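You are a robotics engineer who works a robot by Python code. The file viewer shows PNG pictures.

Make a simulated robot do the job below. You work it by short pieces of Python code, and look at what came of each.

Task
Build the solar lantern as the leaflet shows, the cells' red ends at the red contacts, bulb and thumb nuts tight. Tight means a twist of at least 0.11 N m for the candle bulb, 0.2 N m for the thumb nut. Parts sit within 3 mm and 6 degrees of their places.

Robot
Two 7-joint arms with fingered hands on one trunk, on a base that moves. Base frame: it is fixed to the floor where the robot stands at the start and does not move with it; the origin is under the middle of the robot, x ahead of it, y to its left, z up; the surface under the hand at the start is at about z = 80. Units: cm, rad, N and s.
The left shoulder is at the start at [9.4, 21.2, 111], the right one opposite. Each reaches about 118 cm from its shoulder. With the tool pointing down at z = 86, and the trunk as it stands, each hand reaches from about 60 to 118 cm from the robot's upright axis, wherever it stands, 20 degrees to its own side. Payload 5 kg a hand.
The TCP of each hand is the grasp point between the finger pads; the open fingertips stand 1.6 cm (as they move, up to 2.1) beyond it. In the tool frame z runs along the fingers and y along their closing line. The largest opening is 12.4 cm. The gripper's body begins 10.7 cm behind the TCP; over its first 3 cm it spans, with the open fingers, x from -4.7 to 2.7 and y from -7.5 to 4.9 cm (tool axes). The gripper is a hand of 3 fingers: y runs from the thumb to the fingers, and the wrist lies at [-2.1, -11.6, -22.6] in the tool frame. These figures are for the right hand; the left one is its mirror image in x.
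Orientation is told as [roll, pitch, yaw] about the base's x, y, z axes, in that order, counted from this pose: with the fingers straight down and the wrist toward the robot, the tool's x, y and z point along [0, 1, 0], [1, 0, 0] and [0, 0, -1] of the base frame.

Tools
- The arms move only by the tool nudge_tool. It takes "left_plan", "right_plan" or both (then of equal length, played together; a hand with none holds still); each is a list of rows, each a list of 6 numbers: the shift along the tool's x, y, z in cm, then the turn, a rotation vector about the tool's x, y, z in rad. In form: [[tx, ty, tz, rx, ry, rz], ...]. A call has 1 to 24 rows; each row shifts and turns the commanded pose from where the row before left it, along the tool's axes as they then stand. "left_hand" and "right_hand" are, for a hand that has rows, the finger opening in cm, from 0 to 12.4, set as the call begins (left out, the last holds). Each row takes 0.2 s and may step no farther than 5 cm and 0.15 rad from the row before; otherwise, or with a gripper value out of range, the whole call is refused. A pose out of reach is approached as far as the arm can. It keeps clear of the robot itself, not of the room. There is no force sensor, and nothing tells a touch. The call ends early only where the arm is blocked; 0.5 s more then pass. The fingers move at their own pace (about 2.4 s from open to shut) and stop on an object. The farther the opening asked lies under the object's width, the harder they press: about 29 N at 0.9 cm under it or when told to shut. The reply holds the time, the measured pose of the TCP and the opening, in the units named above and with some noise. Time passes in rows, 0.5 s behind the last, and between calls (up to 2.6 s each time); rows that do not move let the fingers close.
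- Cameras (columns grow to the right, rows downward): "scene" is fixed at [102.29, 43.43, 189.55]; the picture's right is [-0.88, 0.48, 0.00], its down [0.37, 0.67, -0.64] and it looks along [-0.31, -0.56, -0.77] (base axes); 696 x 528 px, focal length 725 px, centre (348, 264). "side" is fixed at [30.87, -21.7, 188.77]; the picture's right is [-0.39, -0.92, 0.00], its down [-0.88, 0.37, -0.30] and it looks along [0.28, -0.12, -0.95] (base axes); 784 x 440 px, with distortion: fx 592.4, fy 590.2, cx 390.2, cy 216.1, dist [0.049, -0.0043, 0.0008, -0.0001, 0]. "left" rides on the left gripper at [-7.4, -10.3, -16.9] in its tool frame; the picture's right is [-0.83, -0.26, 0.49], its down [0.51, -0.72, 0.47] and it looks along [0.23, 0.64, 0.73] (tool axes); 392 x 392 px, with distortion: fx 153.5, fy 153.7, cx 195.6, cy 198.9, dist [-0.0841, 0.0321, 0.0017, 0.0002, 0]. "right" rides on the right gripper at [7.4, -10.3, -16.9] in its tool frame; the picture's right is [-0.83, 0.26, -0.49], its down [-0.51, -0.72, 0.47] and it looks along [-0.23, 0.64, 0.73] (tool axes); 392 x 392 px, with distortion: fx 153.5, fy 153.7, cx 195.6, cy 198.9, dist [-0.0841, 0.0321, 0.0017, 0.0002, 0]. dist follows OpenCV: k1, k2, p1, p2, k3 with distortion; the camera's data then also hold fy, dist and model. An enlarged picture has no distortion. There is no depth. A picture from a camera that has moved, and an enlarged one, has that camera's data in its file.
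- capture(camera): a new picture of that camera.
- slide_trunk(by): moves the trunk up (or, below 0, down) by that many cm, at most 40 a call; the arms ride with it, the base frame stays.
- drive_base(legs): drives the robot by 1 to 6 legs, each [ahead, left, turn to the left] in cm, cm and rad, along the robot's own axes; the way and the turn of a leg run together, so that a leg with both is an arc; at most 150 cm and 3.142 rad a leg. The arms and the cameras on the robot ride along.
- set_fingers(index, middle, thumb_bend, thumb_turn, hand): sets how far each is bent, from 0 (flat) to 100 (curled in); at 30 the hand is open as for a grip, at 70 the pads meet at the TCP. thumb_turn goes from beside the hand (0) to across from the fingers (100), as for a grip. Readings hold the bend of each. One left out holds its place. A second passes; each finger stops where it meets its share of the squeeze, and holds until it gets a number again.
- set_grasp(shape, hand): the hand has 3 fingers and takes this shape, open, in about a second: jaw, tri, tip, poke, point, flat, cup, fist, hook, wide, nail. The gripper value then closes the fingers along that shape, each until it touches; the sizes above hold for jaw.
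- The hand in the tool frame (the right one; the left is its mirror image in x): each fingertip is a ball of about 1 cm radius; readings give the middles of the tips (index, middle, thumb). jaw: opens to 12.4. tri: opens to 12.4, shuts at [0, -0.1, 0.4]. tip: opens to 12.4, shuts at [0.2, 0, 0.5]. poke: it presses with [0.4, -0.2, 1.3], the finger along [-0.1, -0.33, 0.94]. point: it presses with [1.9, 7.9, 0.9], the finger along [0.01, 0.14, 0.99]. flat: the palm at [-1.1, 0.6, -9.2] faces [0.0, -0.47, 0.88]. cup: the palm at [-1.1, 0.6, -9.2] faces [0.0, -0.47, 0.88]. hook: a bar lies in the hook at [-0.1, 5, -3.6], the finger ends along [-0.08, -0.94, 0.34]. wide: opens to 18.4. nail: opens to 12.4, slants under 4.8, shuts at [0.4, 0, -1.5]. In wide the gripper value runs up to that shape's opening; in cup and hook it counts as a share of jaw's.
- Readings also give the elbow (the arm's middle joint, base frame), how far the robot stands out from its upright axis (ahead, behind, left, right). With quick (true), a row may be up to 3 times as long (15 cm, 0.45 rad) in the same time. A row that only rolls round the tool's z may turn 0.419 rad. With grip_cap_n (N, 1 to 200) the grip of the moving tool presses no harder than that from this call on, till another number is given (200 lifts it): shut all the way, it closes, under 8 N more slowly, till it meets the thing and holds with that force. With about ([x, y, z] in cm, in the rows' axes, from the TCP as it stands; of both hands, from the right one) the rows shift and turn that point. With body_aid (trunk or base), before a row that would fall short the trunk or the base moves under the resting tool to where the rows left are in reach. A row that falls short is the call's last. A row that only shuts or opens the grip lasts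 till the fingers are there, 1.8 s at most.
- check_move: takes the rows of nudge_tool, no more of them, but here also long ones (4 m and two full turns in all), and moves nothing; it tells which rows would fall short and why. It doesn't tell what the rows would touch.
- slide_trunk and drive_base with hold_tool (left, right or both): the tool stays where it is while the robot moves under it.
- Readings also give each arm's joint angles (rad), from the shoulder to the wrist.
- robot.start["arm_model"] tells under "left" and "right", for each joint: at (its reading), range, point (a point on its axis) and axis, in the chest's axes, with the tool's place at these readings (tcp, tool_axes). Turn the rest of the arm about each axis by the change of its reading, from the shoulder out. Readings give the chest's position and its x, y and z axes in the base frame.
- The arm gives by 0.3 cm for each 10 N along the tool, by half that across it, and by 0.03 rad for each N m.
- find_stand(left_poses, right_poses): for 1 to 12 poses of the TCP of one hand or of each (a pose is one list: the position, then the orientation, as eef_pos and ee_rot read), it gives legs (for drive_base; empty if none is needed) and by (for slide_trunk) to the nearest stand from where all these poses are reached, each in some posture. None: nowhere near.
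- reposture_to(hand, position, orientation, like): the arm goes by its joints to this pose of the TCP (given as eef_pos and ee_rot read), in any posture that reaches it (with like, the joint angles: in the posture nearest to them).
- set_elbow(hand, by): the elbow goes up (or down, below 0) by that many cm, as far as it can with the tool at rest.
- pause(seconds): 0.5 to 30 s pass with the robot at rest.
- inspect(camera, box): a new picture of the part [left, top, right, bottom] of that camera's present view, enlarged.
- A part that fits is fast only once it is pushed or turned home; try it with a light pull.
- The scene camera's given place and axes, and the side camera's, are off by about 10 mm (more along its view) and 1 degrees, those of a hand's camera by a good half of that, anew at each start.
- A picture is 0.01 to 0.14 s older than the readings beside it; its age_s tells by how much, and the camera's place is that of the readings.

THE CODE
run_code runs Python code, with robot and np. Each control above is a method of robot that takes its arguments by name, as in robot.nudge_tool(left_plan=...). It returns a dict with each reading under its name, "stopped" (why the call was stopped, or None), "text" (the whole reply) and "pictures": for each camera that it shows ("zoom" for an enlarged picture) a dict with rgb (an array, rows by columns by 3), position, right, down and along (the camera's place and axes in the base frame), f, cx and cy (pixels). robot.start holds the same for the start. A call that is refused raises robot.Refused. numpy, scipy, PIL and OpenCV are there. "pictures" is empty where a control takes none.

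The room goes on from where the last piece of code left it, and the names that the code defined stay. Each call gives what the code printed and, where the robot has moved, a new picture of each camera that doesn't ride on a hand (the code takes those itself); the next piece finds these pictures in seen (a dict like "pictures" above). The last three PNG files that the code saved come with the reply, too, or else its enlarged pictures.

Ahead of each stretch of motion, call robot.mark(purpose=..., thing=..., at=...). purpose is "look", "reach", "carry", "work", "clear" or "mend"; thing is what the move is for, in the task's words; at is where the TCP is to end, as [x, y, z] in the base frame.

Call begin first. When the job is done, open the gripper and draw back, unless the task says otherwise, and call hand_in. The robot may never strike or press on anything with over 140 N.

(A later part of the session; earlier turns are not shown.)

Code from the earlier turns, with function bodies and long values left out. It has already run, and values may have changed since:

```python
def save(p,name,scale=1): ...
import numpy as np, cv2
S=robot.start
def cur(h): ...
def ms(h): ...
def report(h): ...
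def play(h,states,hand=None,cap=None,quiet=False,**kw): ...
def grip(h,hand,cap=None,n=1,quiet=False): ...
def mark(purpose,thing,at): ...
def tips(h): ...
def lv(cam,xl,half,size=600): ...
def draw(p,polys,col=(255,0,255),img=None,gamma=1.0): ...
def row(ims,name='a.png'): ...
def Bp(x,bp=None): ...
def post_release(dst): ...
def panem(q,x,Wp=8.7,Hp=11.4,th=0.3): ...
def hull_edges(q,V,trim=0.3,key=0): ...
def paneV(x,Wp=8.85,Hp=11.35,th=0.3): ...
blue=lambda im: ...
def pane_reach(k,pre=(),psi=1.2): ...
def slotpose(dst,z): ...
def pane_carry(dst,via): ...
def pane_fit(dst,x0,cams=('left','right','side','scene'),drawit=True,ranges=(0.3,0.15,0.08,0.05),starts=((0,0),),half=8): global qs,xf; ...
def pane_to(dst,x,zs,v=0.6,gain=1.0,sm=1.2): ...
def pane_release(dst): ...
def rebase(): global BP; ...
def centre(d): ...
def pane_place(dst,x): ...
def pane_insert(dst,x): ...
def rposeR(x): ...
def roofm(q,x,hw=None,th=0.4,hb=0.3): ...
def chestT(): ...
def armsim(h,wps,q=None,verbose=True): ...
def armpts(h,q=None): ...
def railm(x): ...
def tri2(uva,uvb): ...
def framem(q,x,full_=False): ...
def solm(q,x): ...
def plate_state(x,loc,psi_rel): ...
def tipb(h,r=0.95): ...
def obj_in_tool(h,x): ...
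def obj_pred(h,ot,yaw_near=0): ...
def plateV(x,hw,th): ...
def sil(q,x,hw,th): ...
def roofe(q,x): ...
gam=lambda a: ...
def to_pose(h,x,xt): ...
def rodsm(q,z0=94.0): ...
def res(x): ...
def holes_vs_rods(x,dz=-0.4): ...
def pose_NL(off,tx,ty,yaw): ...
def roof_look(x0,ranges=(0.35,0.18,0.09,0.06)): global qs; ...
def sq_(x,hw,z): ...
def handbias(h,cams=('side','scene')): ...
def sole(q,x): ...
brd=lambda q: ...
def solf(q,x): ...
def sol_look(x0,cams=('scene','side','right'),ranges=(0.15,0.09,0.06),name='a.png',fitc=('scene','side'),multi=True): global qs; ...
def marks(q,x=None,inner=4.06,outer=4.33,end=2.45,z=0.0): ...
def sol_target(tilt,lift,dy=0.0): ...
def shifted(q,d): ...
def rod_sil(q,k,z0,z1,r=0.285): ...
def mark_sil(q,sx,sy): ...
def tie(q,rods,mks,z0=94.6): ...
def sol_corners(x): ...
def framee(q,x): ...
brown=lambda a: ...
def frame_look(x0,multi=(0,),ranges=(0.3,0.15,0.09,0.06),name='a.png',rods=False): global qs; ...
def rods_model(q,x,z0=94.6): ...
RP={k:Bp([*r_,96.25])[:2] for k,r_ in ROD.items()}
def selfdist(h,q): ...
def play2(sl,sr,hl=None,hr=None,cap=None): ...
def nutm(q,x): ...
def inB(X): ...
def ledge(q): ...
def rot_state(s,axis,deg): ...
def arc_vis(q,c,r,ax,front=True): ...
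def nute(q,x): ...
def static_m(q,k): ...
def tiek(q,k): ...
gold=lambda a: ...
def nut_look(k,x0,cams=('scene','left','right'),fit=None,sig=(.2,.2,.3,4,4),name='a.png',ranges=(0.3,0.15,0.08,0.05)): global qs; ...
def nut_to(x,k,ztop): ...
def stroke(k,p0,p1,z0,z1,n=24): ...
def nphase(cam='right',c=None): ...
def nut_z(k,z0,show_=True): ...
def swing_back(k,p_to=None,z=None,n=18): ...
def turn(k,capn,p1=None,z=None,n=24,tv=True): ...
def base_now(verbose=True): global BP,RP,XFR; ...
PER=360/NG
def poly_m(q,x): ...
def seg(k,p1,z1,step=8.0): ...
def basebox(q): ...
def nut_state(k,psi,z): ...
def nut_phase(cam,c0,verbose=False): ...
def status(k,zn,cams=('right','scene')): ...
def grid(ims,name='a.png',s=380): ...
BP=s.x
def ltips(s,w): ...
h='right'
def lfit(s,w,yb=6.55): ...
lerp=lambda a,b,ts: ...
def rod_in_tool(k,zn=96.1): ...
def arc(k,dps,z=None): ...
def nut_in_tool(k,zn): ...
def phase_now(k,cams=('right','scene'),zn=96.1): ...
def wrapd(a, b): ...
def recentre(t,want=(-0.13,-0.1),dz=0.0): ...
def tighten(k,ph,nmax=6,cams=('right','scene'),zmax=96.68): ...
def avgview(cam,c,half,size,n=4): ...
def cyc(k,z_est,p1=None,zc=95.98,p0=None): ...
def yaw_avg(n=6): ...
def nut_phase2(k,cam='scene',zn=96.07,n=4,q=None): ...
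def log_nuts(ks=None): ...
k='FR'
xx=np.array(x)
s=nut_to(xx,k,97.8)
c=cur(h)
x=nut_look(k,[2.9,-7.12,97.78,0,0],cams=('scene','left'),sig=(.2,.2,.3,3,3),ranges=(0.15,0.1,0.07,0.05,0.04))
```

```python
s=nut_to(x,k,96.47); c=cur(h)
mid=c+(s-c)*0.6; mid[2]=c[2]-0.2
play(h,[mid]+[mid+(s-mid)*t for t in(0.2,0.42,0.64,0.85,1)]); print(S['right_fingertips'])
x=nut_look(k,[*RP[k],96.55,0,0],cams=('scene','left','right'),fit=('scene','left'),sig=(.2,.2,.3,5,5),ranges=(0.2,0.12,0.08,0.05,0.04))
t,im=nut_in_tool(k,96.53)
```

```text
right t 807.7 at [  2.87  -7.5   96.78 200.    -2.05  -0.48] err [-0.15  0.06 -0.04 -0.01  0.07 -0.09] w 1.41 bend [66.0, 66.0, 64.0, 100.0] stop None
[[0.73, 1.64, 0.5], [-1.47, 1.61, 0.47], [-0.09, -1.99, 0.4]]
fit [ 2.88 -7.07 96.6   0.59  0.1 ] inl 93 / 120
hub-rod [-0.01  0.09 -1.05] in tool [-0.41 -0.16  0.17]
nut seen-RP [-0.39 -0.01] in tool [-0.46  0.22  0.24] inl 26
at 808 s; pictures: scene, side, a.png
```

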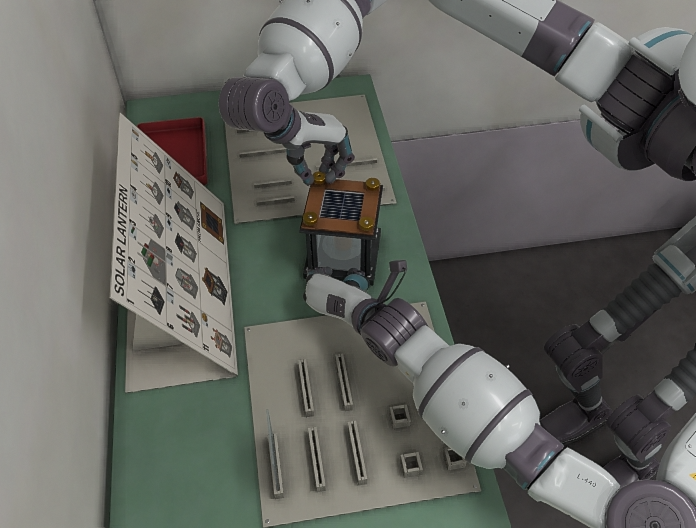

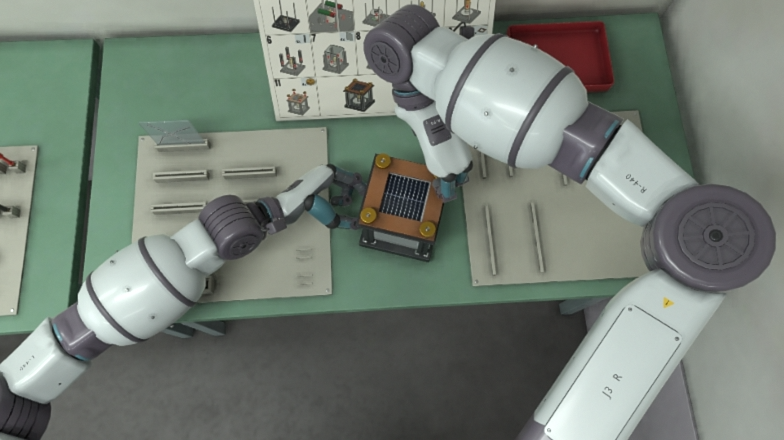

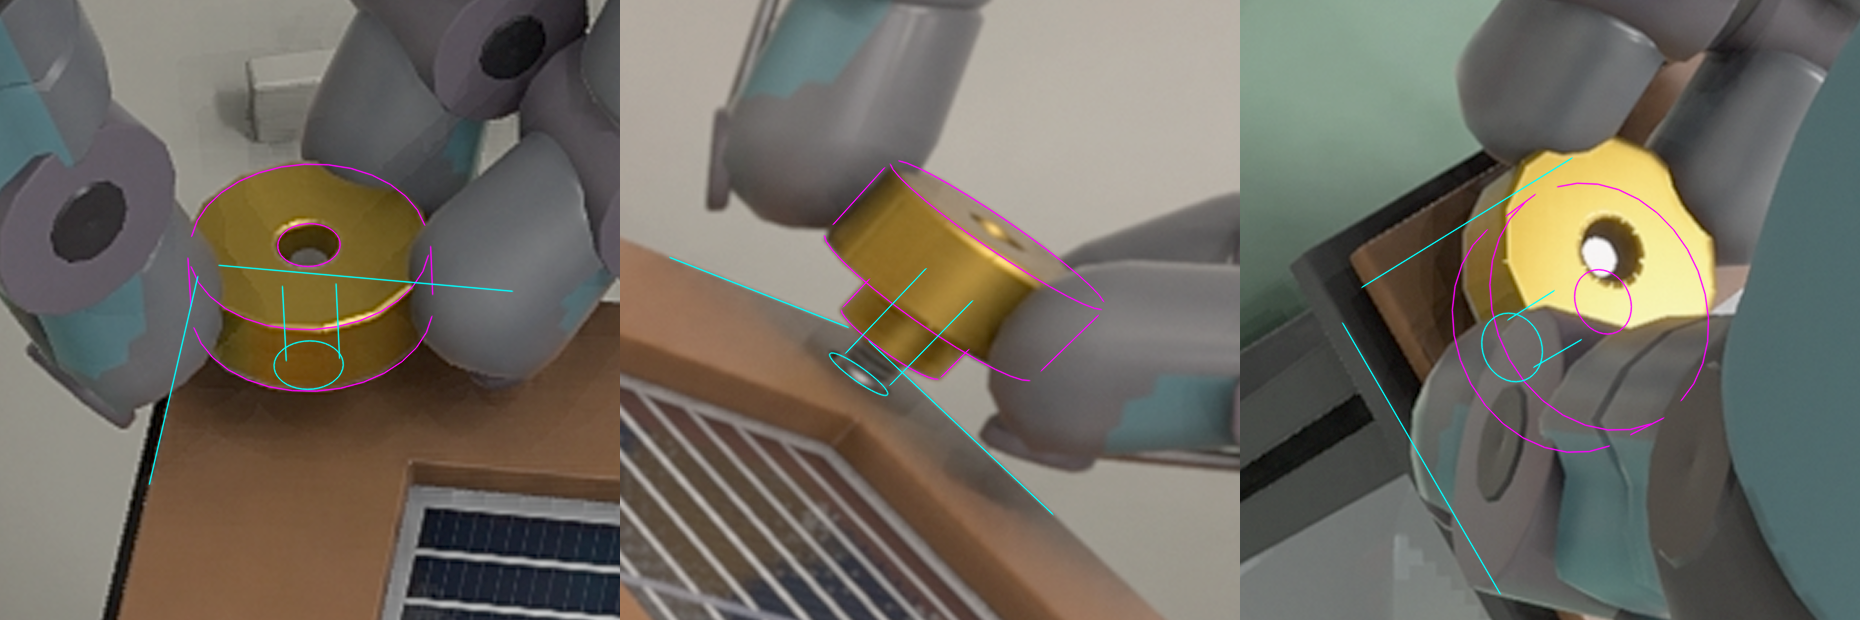

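```python
mark('work','thumb nut',nut_state(k,-75,96.5)[:3])
FREE=[]; NTIP=np.array([-0.4,0.08]); ERR=np.array([-0.1,0.06])
print(cur(h),nut_state(k,200,96.6))
ph0,_=phase_now(k,zn=96.55)
seg(k,-75,96.52,step=8.0); report('left')
ph1,im1=phase_now(k,zn=96.48)
t,im=nut_in_tool(k,96.48); z,i3=nut_z(k,96.48)
base_now()
row([im,i3],'a.png')
```

```text
[  3.015  -7.559  96.824 200.006  -2.124  -0.391] [  3.014  -7.551  96.6   200.      0.      0.   ]
psi 200.0 ph 12.1 [(10.7, 0.06), (12.8, 0.08)] err [-0.15  0.06 -0.04 -0.01] [[0.73, 1.64, 0.5], [-1.47, 1.61, 0.47], [-0.09, -1.99, 0.4]]
left t 815.8 at [  1.17   6.02  83.37 -13.92 -53.22  14.84] err [-0.17  0.12  0.87 -0.69 -0.31 -0.01] w 3.28 bend [61.0, 94.0, 59.0, 100.0] stop None
psi -75.3 ph 20.3 [(21.1, 0.15), (18.9, 0.11)] err [-0.24  0.1   0.14 -0.25] [[0.93, 1.55, 0.63], [-1.52, 1.69, 0.47], [0.08, -1.91, 0.29]]
nut seen-RP [-0.28 -0.29] in tool [-0.56  0.27  0.17] inl 36
nut top z 96.470 dx 0.00 inl 29
BP [ -0.51  -0.95 -16.23] 302 frame [ -0.48  -0.99 -16.1 ]
at 816 s; pictures: scene, side, a.png
```

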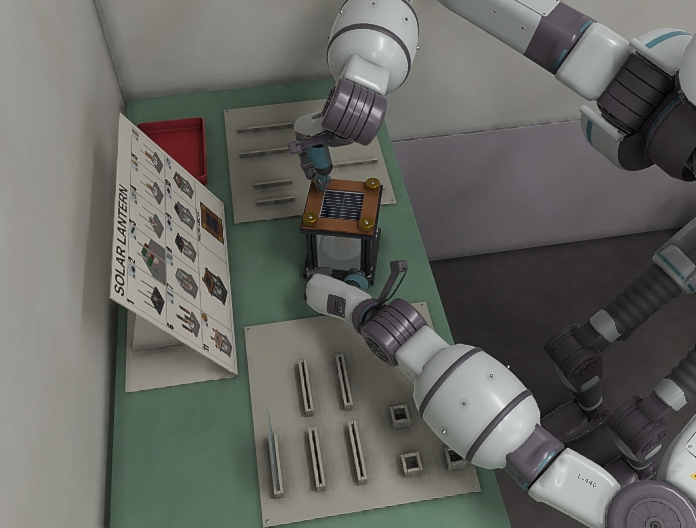

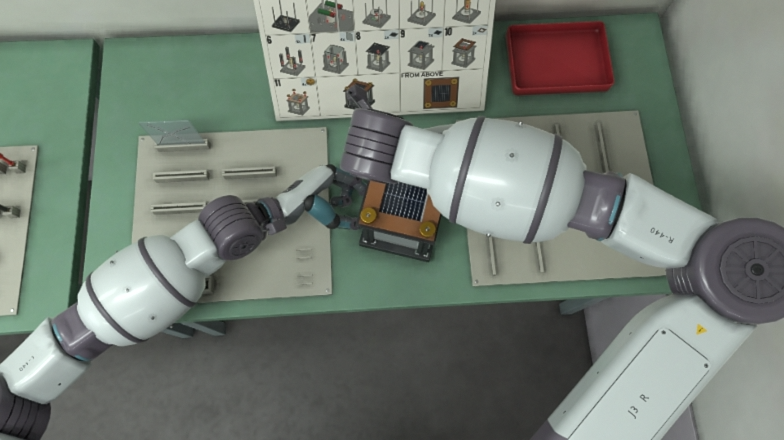

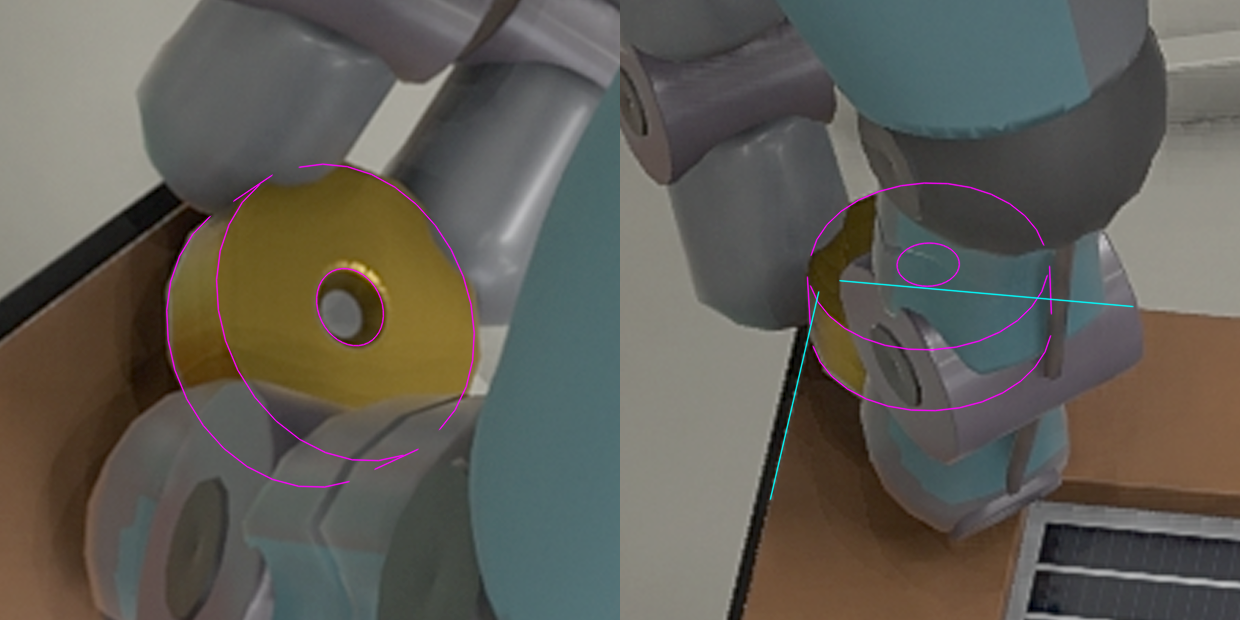

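```python
NTIP=np.array([-0.15,-0.05]); ERR=np.array([0.0,0.16])
z1,a=cyc(k,96.47,zc=96.45)
assert abs(BP[2]+16.2)<1.5
z2,b=cyc(k,z1-0.074,zc=96.42)
log_nuts()
row([a[0],b[0],b[1]],'a.png')
```

```text
right t 821.4 at [  2.57  -7.34  96.35 199.88   0.02   0.23] err [-0.13  0.12 -0.1  -0.12  0.02  0.23] w 3.87 bend [58.0, 58.0, 58.0, 100.0] stop None
BP [ -0.51  -0.94 -16.23] 331 frame [ -0.48  -1.   -16.13]
nut top z 96.455 dx -0.00 inl 57
psi 199.9 ph 23.3 [(23.6, 0.08), (23.2, 0.12)] err [-0.13  0.12 -0.1  -0.12] [[0.92, 2.89, 0.5], [-1.63, 2.91, 0.49], [0.07, -2.97, 0.32]]
psi -75.2 ph 8.5 [(8.5, 0.12), (8.5, 0.2)] err [-0.01  0.07 -0.03 -0.23] [[0.88, 0.99, 0.61], [-1.64, 0.72, 0.51], [0.01, -1.93, 0.38]]
nut seen-RP [-0.1  -0.19] in tool [-0.21 -0.07  0.03] inl 25
  lag 3.1
right t 837.2 at [  2.57  -7.54  96.29 199.71   0.13   0.02] err [-0.13 -0.09 -0.13 -0.29  0.13  0.02] w 3.8 bend [58.0, 58.0, 58.0, 100.0] stop None
BP [ -0.48  -0.99 -16.39] 322 frame [ -0.45  -1.06 -16.36]
nut top z 96.377 dx 0.00 inl 57
psi 199.7 ph 5.7 [(5.2, 0.12), (6.1, 0.15)] err [-0.13 -0.09 -0.13 -0.29] [[0.87, 2.77, 0.48], [-1.65, 2.83, 0.58], [-0.01, -2.95, 0.43]]
psi -75.7 ph 7.9 [(17.1, 0.13), (5.1, 0.14)] err [ 0.07  0.04  0.18 -0.74] [[0.89, 0.47, 0.63], [-1.58, 1.02, 0.65], [-0.48, -2.11, 0.51]]
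nut seen-RP [-0.01  0.05] in tool [-0.14 -0.32  0.29] inl 19
  lag -5.2
BP [ -0.56  -1.   -17.16] 295 frame [ -0.53  -1.05 -17.11]
NR abs [np.float64(9.9), np.float64(9.9)] rel 1.4 res 0.0029
FL abs [np.float64(12.2), np.float64(12.2)] rel 3.7 res 0.0045
NL abs [np.float64(8.5), np.float64(8.4)] rel 25.7 res 0.0045
at 847 s; pictures: scene, side, a.png
```

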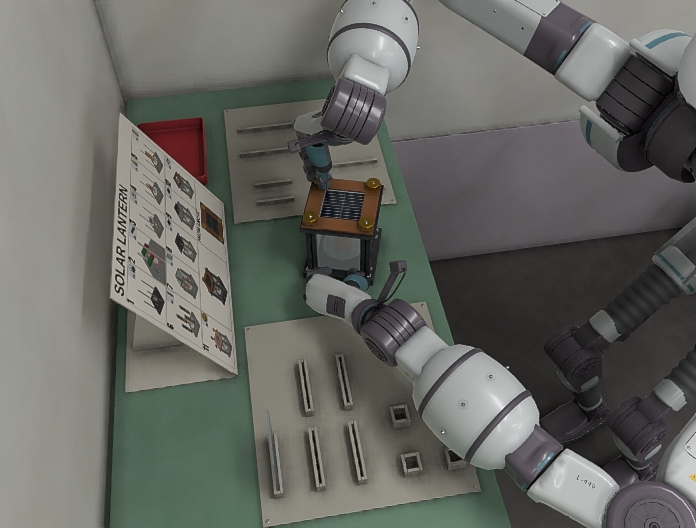

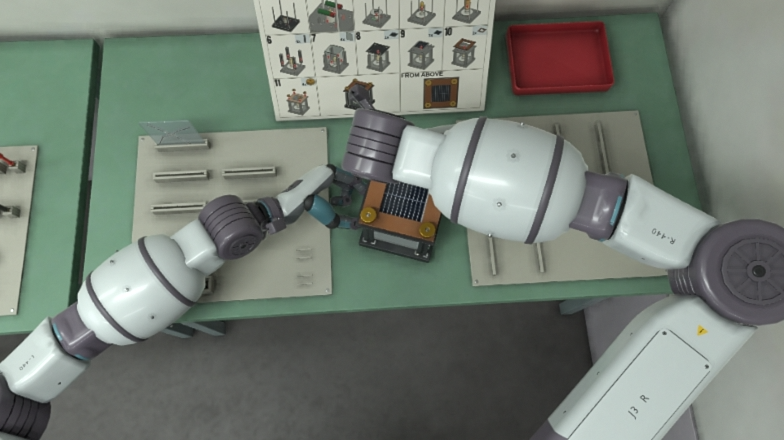

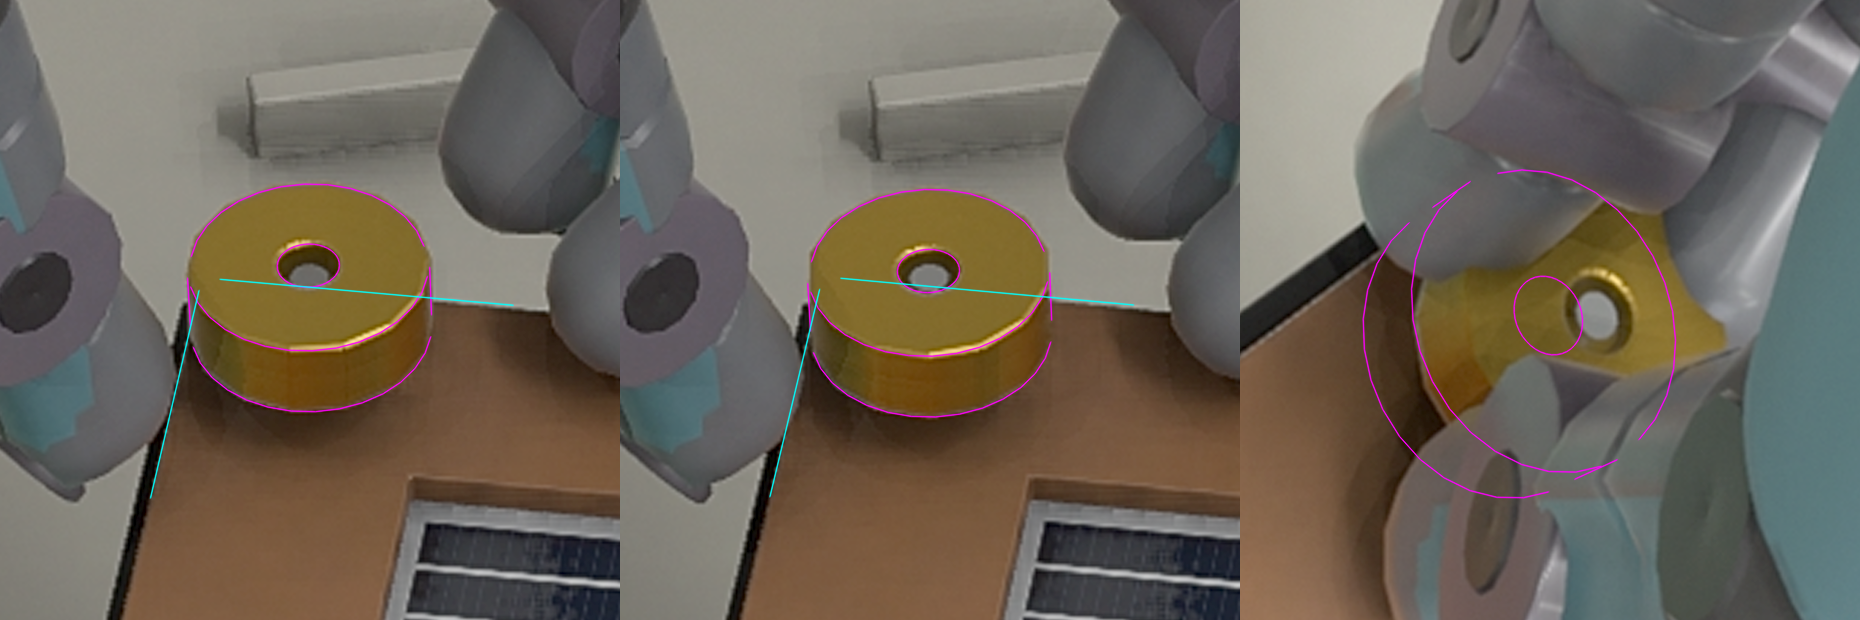

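```python
NTIP=np.array([-0.15,-0.05]); ERR=np.array([0.0,0.12])
z3,a=cyc(k,z2-0.074,zc=96.6)
assert abs(BP[2]+17)<1.5
z4,b=cyc(k,z3-0.074,zc=96.55)
row([a[0],b[0],b[1]],'a.png')
```

```text
right t 852.7 at [  2.5   -7.54  96.58 199.94   0.19  -0.02] err [-0.05 -0.02 -0.02 -0.06  0.19 -0.02] w 3.84 bend [58.0, 58.0, 57.0, 100.0] stop None
BP [ -0.54  -1.13 -18.26] 181 frame [ -0.69  -1.27 -19.71]
nut top z 96.194 dx -0.04 inl 21
psi 199.9 ph 19.8 [(20.0, 0.09), (12.4, 0.01)] err [-0.05 -0.02 -0.02 -0.06] [[0.96, 2.87, 0.5], [-1.65, 2.81, 0.55], [0.01, -3.02, 0.29]]
psi -75.6 ph 1.6 [(0.7, 0.1), (2.8, 0.08)] err [-0.27  0.12 -0.11 -0.58] [[0.78, 1.89, 0.45], [-1.64, 1.49, 0.37], [0.03, -1.75, 0.3]]
nut seen-RP [0.02 0.09] in tool [ 0.2  -0.15  0.36] inl 18
  lag 0.1
right t 868.3 at [  2.23  -7.76  96.43 199.9   -0.03  -0.03] err [-0.23 -0.04 -0.12 -0.1  -0.03 -0.03] w 3.7 bend [58.0, 58.0, 58.0, 100.0] stop None
BP [ -0.52  -1.29 -17.81] 324 frame [ -0.49  -1.35 -17.78]
nut top z 96.231 dx 0.00 inl 57
psi 199.9 ph 2.1 [(2.7, 0.08), (1.9, 0.12)] err [-0.23 -0.04 -0.12 -0.1 ] [[0.87, 2.87, 0.54], [-1.59, 2.74, 0.44], [-0.01, -3.02, 0.41]]
psi -75.7 ph 10.3 [(11.2, 0.16), (9.7, 0.19)] err [-0.09  0.01 -0.16 -0.66] [[0.82, 1.37, 0.51], [-1.56, 0.87, 0.47], [0.01, -2.29, 0.27]]
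nut seen-RP [-0.14 -0.01] in tool [-0.12 -0.24  0.23] inl 35
  lag 0.9
at 878 s; pictures: scene, side, a.png
```

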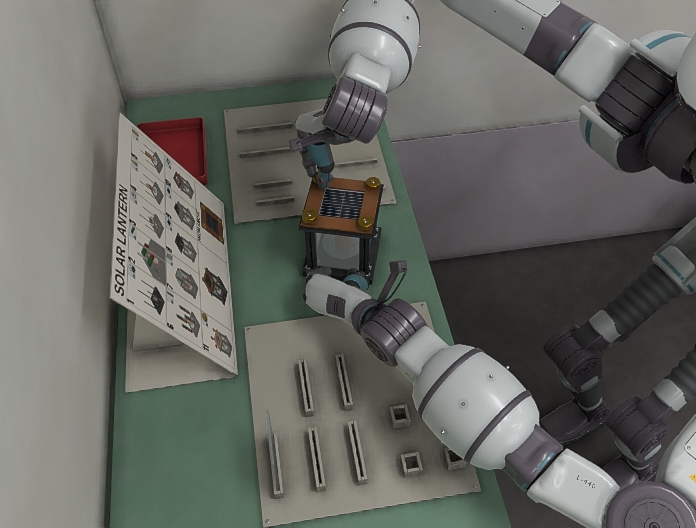

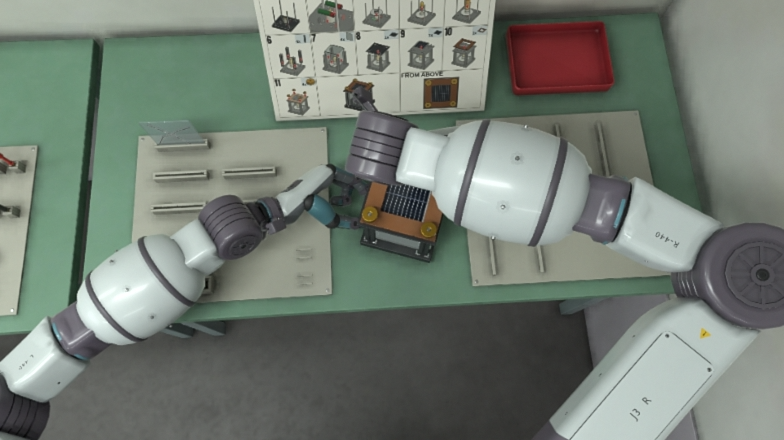

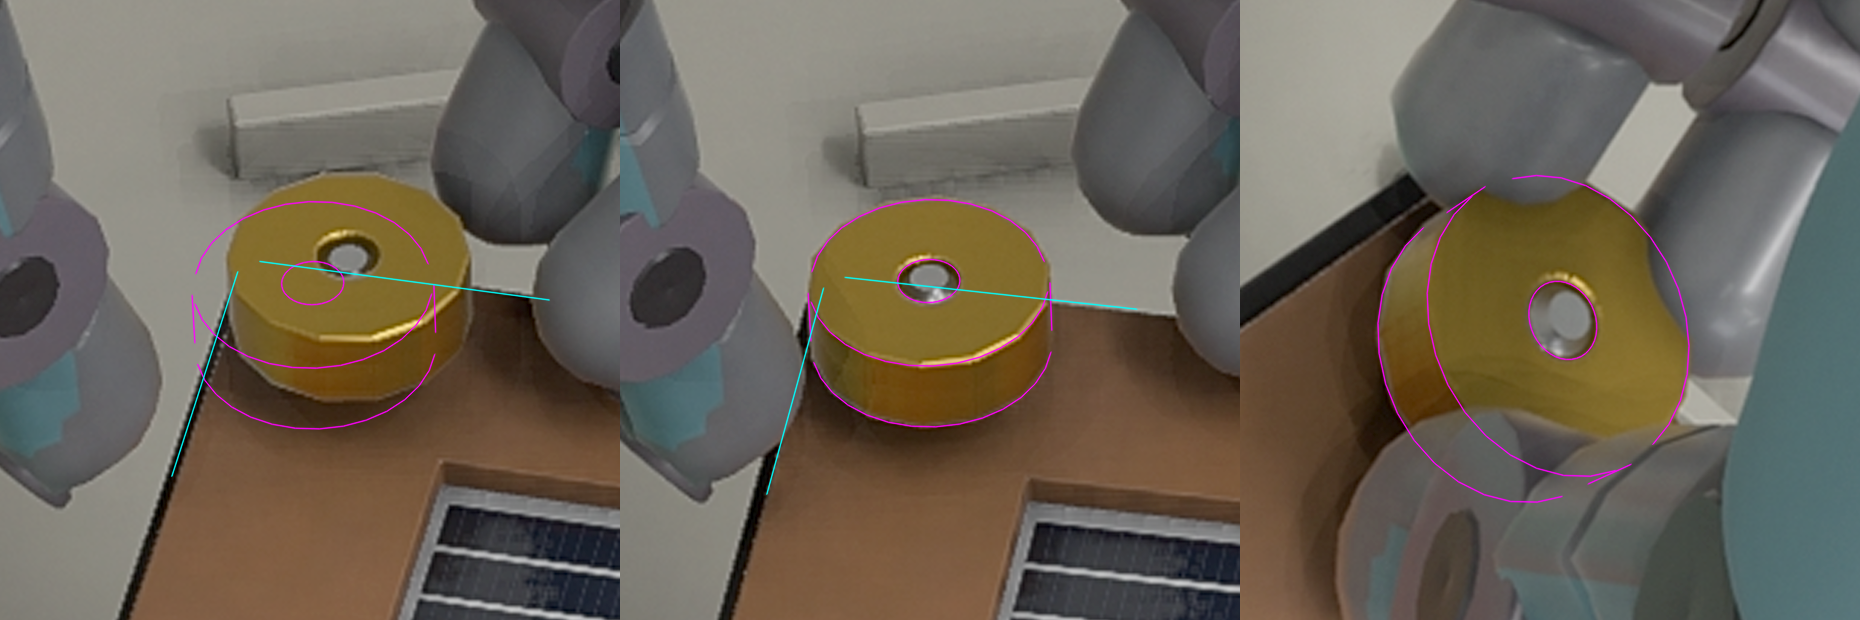

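```python
log_nuts(); report('left'); print([inB(t).round(2) for t in tips('left')])
q=lv('left',[0,5.8,82.5],6,700); i1=draw(q,ledge(q))
q=lv('scene',[0,5.0,83],7,700); i2=draw(q,ledge(q)+tipb('left')(q))
row([i1,i2],'a.png')
```

```text
BP [ -0.52  -1.3  -17.82] 292 frame [ -0.49  -1.34 -17.76]
NR abs [np.float64(9.6), np.float64(9.6)] rel 1.7 res 0.0032
FL abs [np.float64(11.7), np.float64(11.8)] rel 3.8 res 0.0041
NL abs [np.float64(7.9), np.float64(8.2)] rel 0.0 res 0.0053
left t 878.2 at [  1.32   6.    83.31 -14.02 -53.37  14.76] err [-0.03  0.09  0.81 -0.79 -0.45 -0.09] w 3.31 bend [61.0, 94.0, 59.0, 100.0] stop None
[array([ 1.82,  6.99, 83.22]), array([-1.23, 13.05, 85.77]), array([-3.21,  6.94, 83.32])]
at 878 s; pictures: a.png
```

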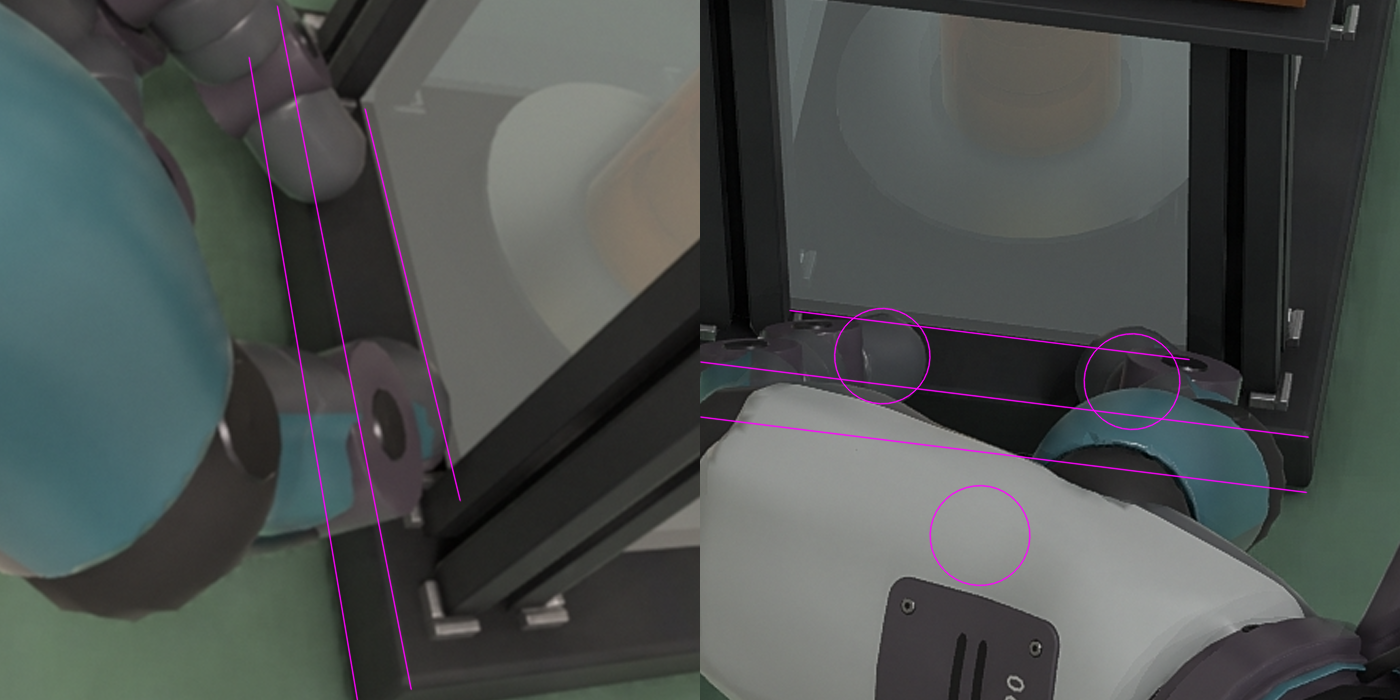

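```python
cl=cur('left'); T=np.array([inB(t) for t in tips('left')])[[0,2]]; m=T.mean(0)
d=Bp([-0.1,6.55,0])-Bp([m[0],m[1],0]); print(d)
s1=cl+[d[0],d[1],0,0,0,0]; up0=cl+[0,0,1.15,0,0,0]; up1=s1+[0,0,1.15,0,0,0]
mark('mend','solar lantern',s1[:3])
play('left',lerp(cl,up0,[0.55,1])+lerp(up0,up1,[0.55,1])+lerp(up1,s1,[0.25,0.55,0.85,1]))
base_now(); print([inB(t).round(2) for t in tips('left')])
q=lv('left',[0,5.8,82.5],6,700); save(draw(q,ledge(q)),'a.png')
```

```text
[ 0.436 -0.579  0.   ]
left t 880.2 at [  1.87   5.43  83.43 -13.95 -53.31  14.79] err [ 0.09  0.1   0.93 -0.71 -0.4  -0.07] w 2.97 bend [59.0, 93.0, 60.0, 100.0] stop None
BP [ -0.52  -1.3  -17.84] 294 frame [ -0.49  -1.34 -17.77]
[array([ 2.76,  6.83, 83.26]), array([-0.54, 12.46, 85.67]), array([-2.6 ,  6.52, 83.47])]
at 880 s; pictures: scene, side, a.png
```

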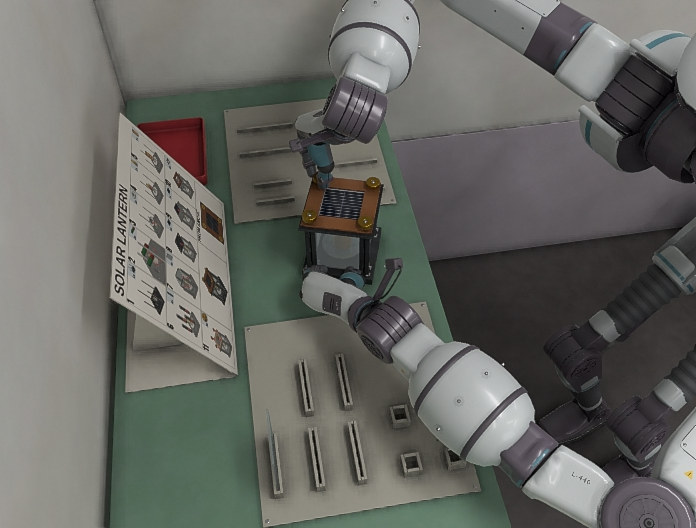

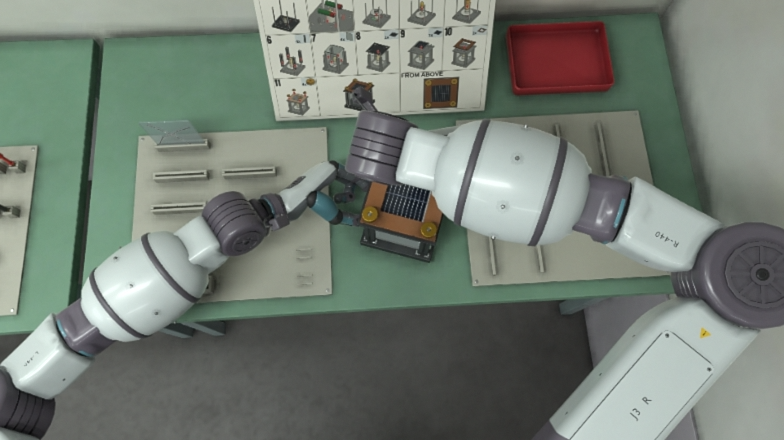

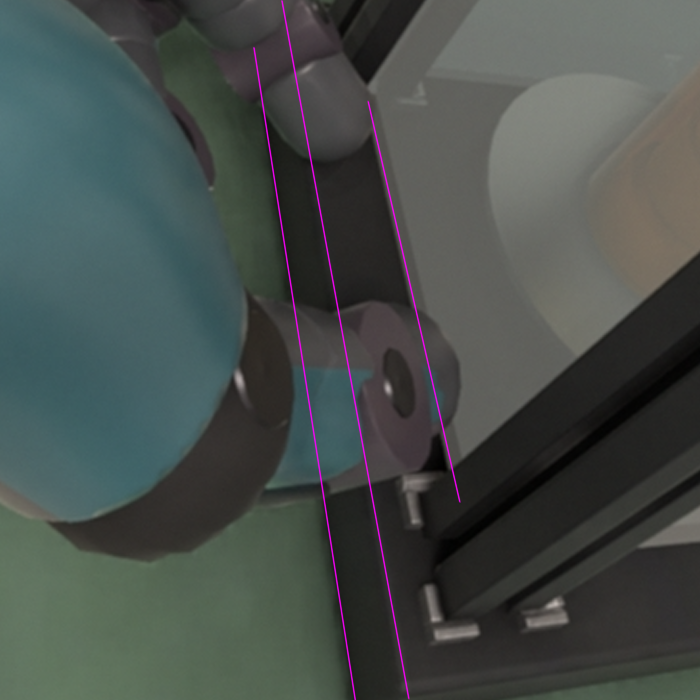

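```python
mark('work','thumb nut',nut_state(k,-20,96.5)[:3])
swing_back(k,200,96.52); base_now()
z,i0=nut_z(k,96.16); pa,_=phase_now(k,zn=z); psa=ms(h)[3]
A=(z-96.112)*3600; print('to seat about',A)
grip(h,0,cap=7,quiet=True)
p=200-max(60,min(A,190))
seg(k,p,96.5,step=8.0)
ph,im=phase_now(k,zn=96.1); t,it=nut_in_tool(k,96.1)
print('  lag %.1f'%(((ph-pa)-(ms(h)[3]-psa)+PER/2)%PER-PER/2)); base_now()
row([i0,it,cv2.resize(im[1],(620,620))],'a.png')
```

```text
right t 885.7 at [  2.36  -7.87  96.43 199.69   0.11  -0.01] err [-0.16 -0.   -0.09 -0.31  0.11 -0.01] w 4.07 bend [58.0, 58.0, 56.0, 100.0] stop None
BP [ -0.52  -1.3  -17.85] 325 frame [ -0.49  -1.35 -17.8 ]
nut top z 96.162 dx 0.00 inl 57
psi 199.7 ph 9.6 [(9.3, 0.1), (9.8, 0.13)] err [-0.16 -0.   -0.09 -0.31] [[0.85, 2.95, 0.42], [-1.64, 2.75, 0.56], [0.0, -2.95, 0.27]]
to seat about 179.62343629709494
psi 19.8 ph 18.1 [(17.8, 0.1), (18.5, 0.09)] err [-0.19  0.25 -0.04 -0.54] [[0.87, 1.49, 0.62], [-1.6, 1.38, 0.45], [0.12, -2.13, 0.22]]
nut seen-RP [-0.09  0.05] in tool [-0.26  0.02  0.36] inl 36
  lag 8.4
BP [ -0.52  -1.3  -17.85] 317 frame [ -0.49  -1.35 -17.83]
at 893 s; pictures: scene, side, a.png
```

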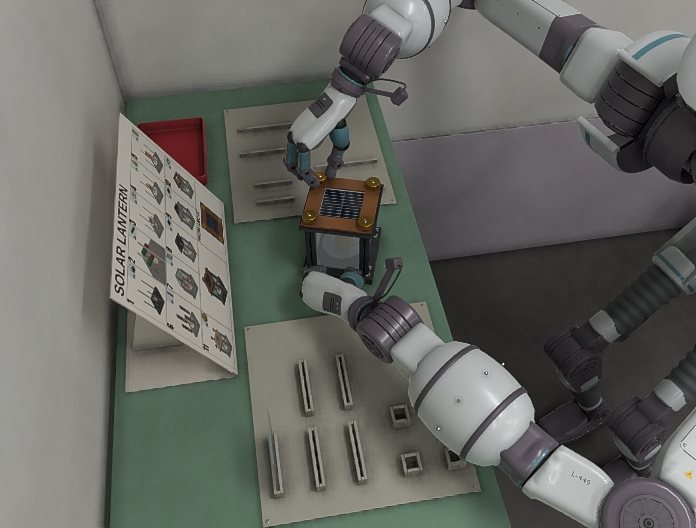

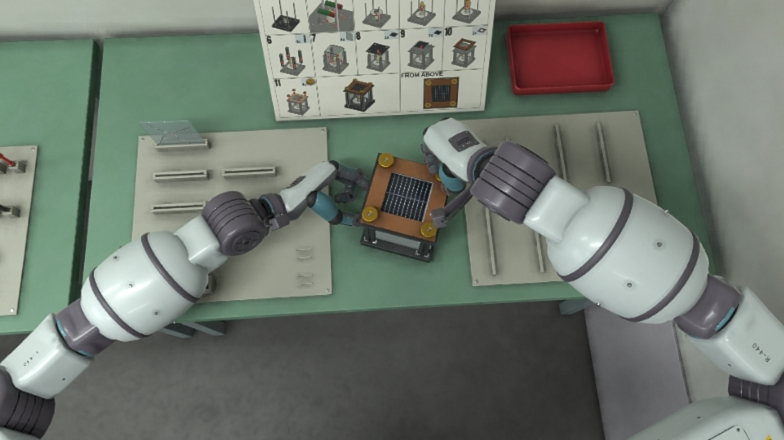

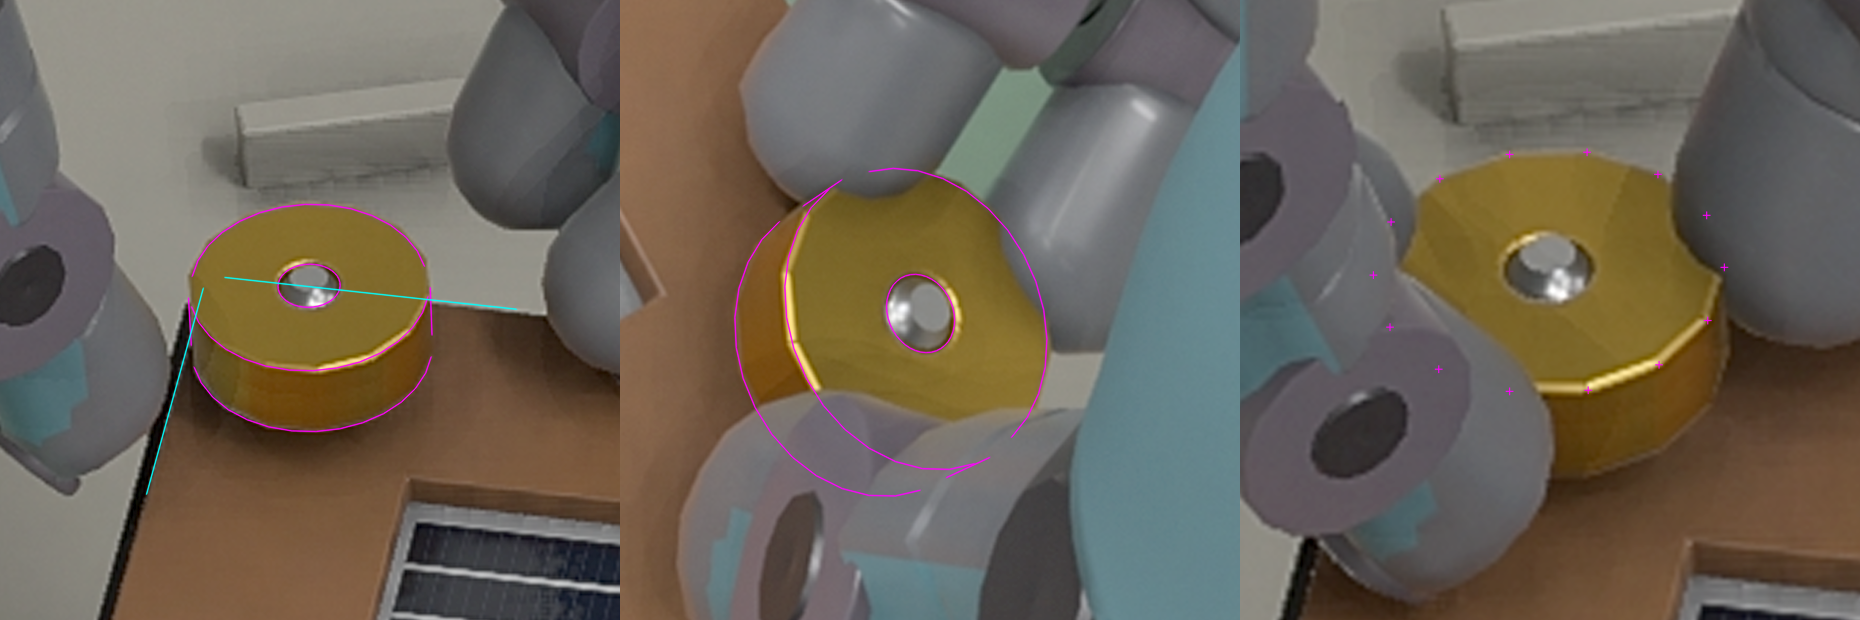

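```python
ims=[]; low=0; tot=0
for i in range(6):
    if cur(h)[3]-16<-81: break
    play(h,arc(k,[-8,-16]),quiet=True)
    p2,im=phase_now(k,zn=96.09); ims.append(im); d=wrapd(ph,p2); ph=p2; tot+=d; print('   advance %.1f tot %.1f'%(d,tot))
    if d<5 or ms(h)[2]>96.68 or abs(S['right_fingertips'][2][0])>0.6: break
grid(ims[-4:],'a.png',s=460); t,it=nut_in_tool(k,96.09); base_now();
```

```text
psi 3.9 ph 2.0 [(0.7, 0.11), (3.2, 0.11)] err [-0.08  0.22 -0.07 -0.5 ] [[0.87, 1.49, 0.62], [-1.6, 1.38, 0.45], [0.06, -2.17, 0.22]]
   advance 16.1 tot 16.1
psi -12.2 ph 12.9 [(12.5, 0.08), (13.1, 0.1)] err [-0.06  0.17  0.04 -0.59] [[0.87, 1.49, 0.62], [-1.6, 1.38, 0.45], [0.06, -2.18, 0.36]]
   advance 14.8 tot 31.0
psi -27.9 ph 25.3 [(24.4, 0.09), (0.7, 0.08)] err [-0.    0.07 -0.11 -0.28] [[0.87, 1.49, 0.62], [-1.6, 1.27, 0.33], [0.06, -2.18, 0.36]]
   advance 13.3 tot 44.3
psi -44.0 ph 12.7 [(12.9, 0.16), (12.0, 0.08)] err [ 0.01  0.04  0.05 -0.36] [[0.91, 1.38, 0.47], [-1.6, 1.22, 0.42], [-0.09, -2.33, 0.43]]
   advance 12.6 tot 56.8
psi -60.1 ph 0.5 [(0.7, 0.22), (25.2, 0.09)] err [ 0.1   0.1  -0.14 -0.43] [[0.91, 1.38, 0.47], [-1.6, 1.22, 0.42], [-0.2, -2.42, 0.32]]
   advance 12.2 tot 69.0
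psi -75.9 ph 21.1 [(20.9, 0.15), (21.3, 0.16)] err [-0.22 -0.08 -0.17 -0.25] [[0.87, 1.49, 0.52], [-1.47, 1.16, 0.49], [-0.15, -2.31, 0.27]]
   advance 5.1 tot 74.1
nut seen-RP [-0.2  -0.12] in tool [-0.06 -0.21  0.24] inl 37
BP [ -0.52  -1.3  -17.87] 295 frame [ -0.49  -1.35 -17.83]
at 898 s; pictures: scene, side, a.png
```

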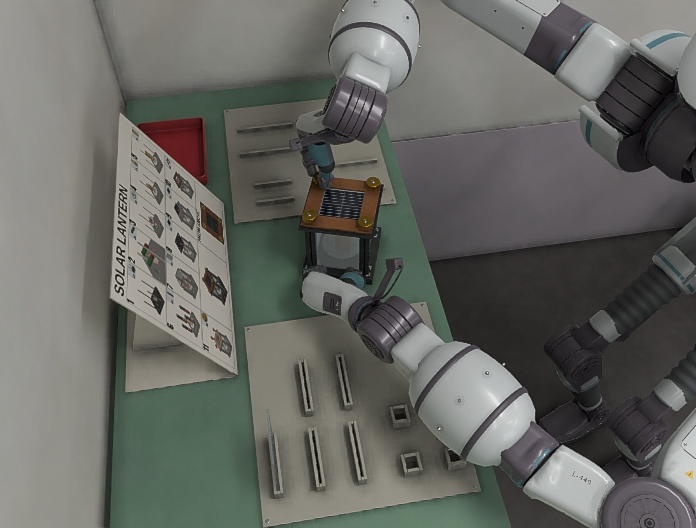

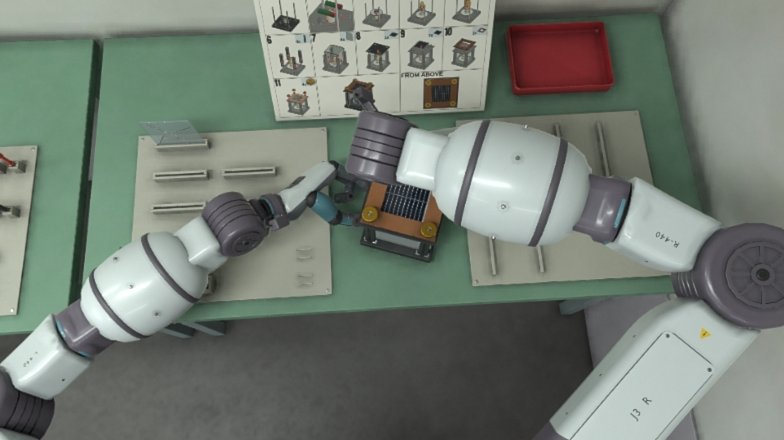

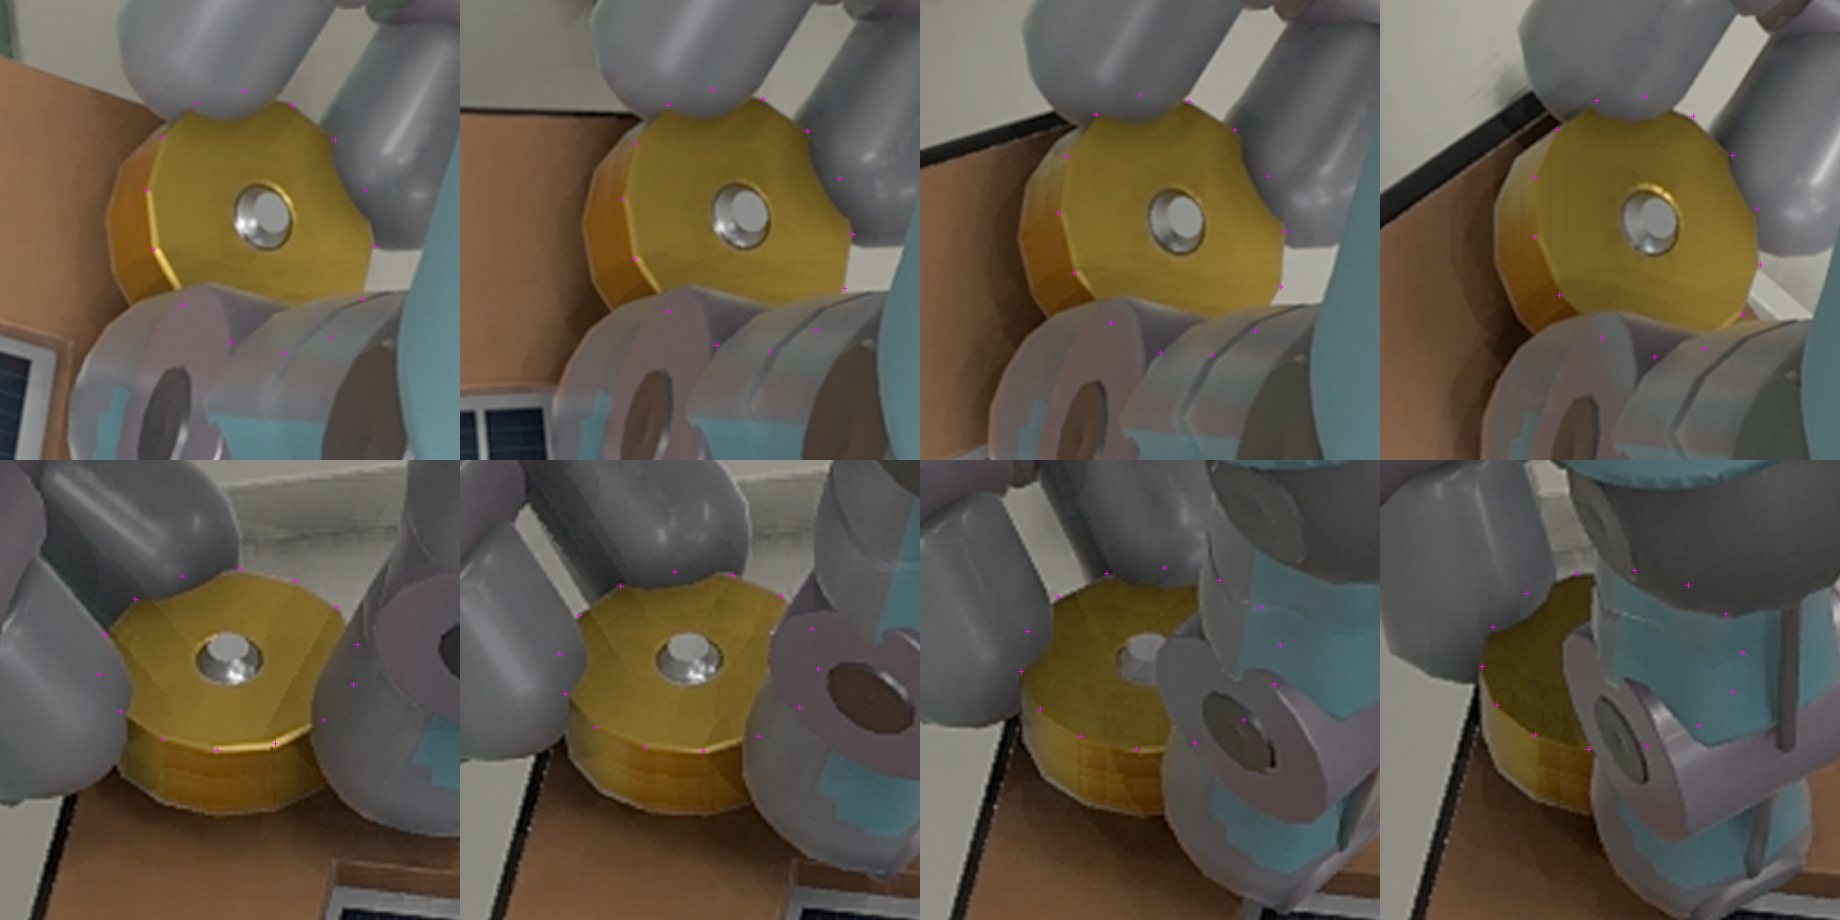

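```python
NTIP=np.array([-0.15,-0.08]); ERR=np.array([-0.05,0.12])
c=cur(h); st=stroke(k,c[3],55,c[2],96.42,11); up=0.3*np.sin(np.linspace(0,np.pi,12)[1:]).clip(0)**0.5
play(h,[c,c]+[s+[0,0,u,0,0,0] for s,u in zip(st,up)],hand=3.4,quick=True)
base_now(); ph,im=phase_now(k,('right','side'),zn=96.09); print('rel',(ph-BP[2])%PER); t,it=nut_in_tool(k,96.09)
q=lv('left',[*RP[k],96.0],3.5,620); i3=draw(q,nute(q,[*RP[k],96.09,0,0]),gamma=0.7)
row([cv2.resize(im[1],(620,620)),it,i3],'a.png')
```

```text
right t 902.4 at [ 2.42 -7.44 96.35 54.51  0.25 -0.  ] err [-0.17  0.02 -0.07 -0.49  0.25 -0.  ] w 3.45 bend [59.0, 59.0, 58.0, 100.0] stop None
BP [ -0.52  -1.3  -17.88] 326 frame [ -0.49  -1.37 -17.87]
psi 54.5 ph 21.9 [(20.9, 0.1), (22.3, 0.14)] err [-0.17  0.02 -0.07 -0.49] [[0.88, 2.64, 0.43], [-1.54, 2.65, 0.45], [0.01, -2.84, 0.34]]
rel 14.026602966794705
nut seen-RP [-0.09  0.15] in tool [-0.16  0.12  0.26] inl 56
at 902 s; pictures: scene, side, a.png
```

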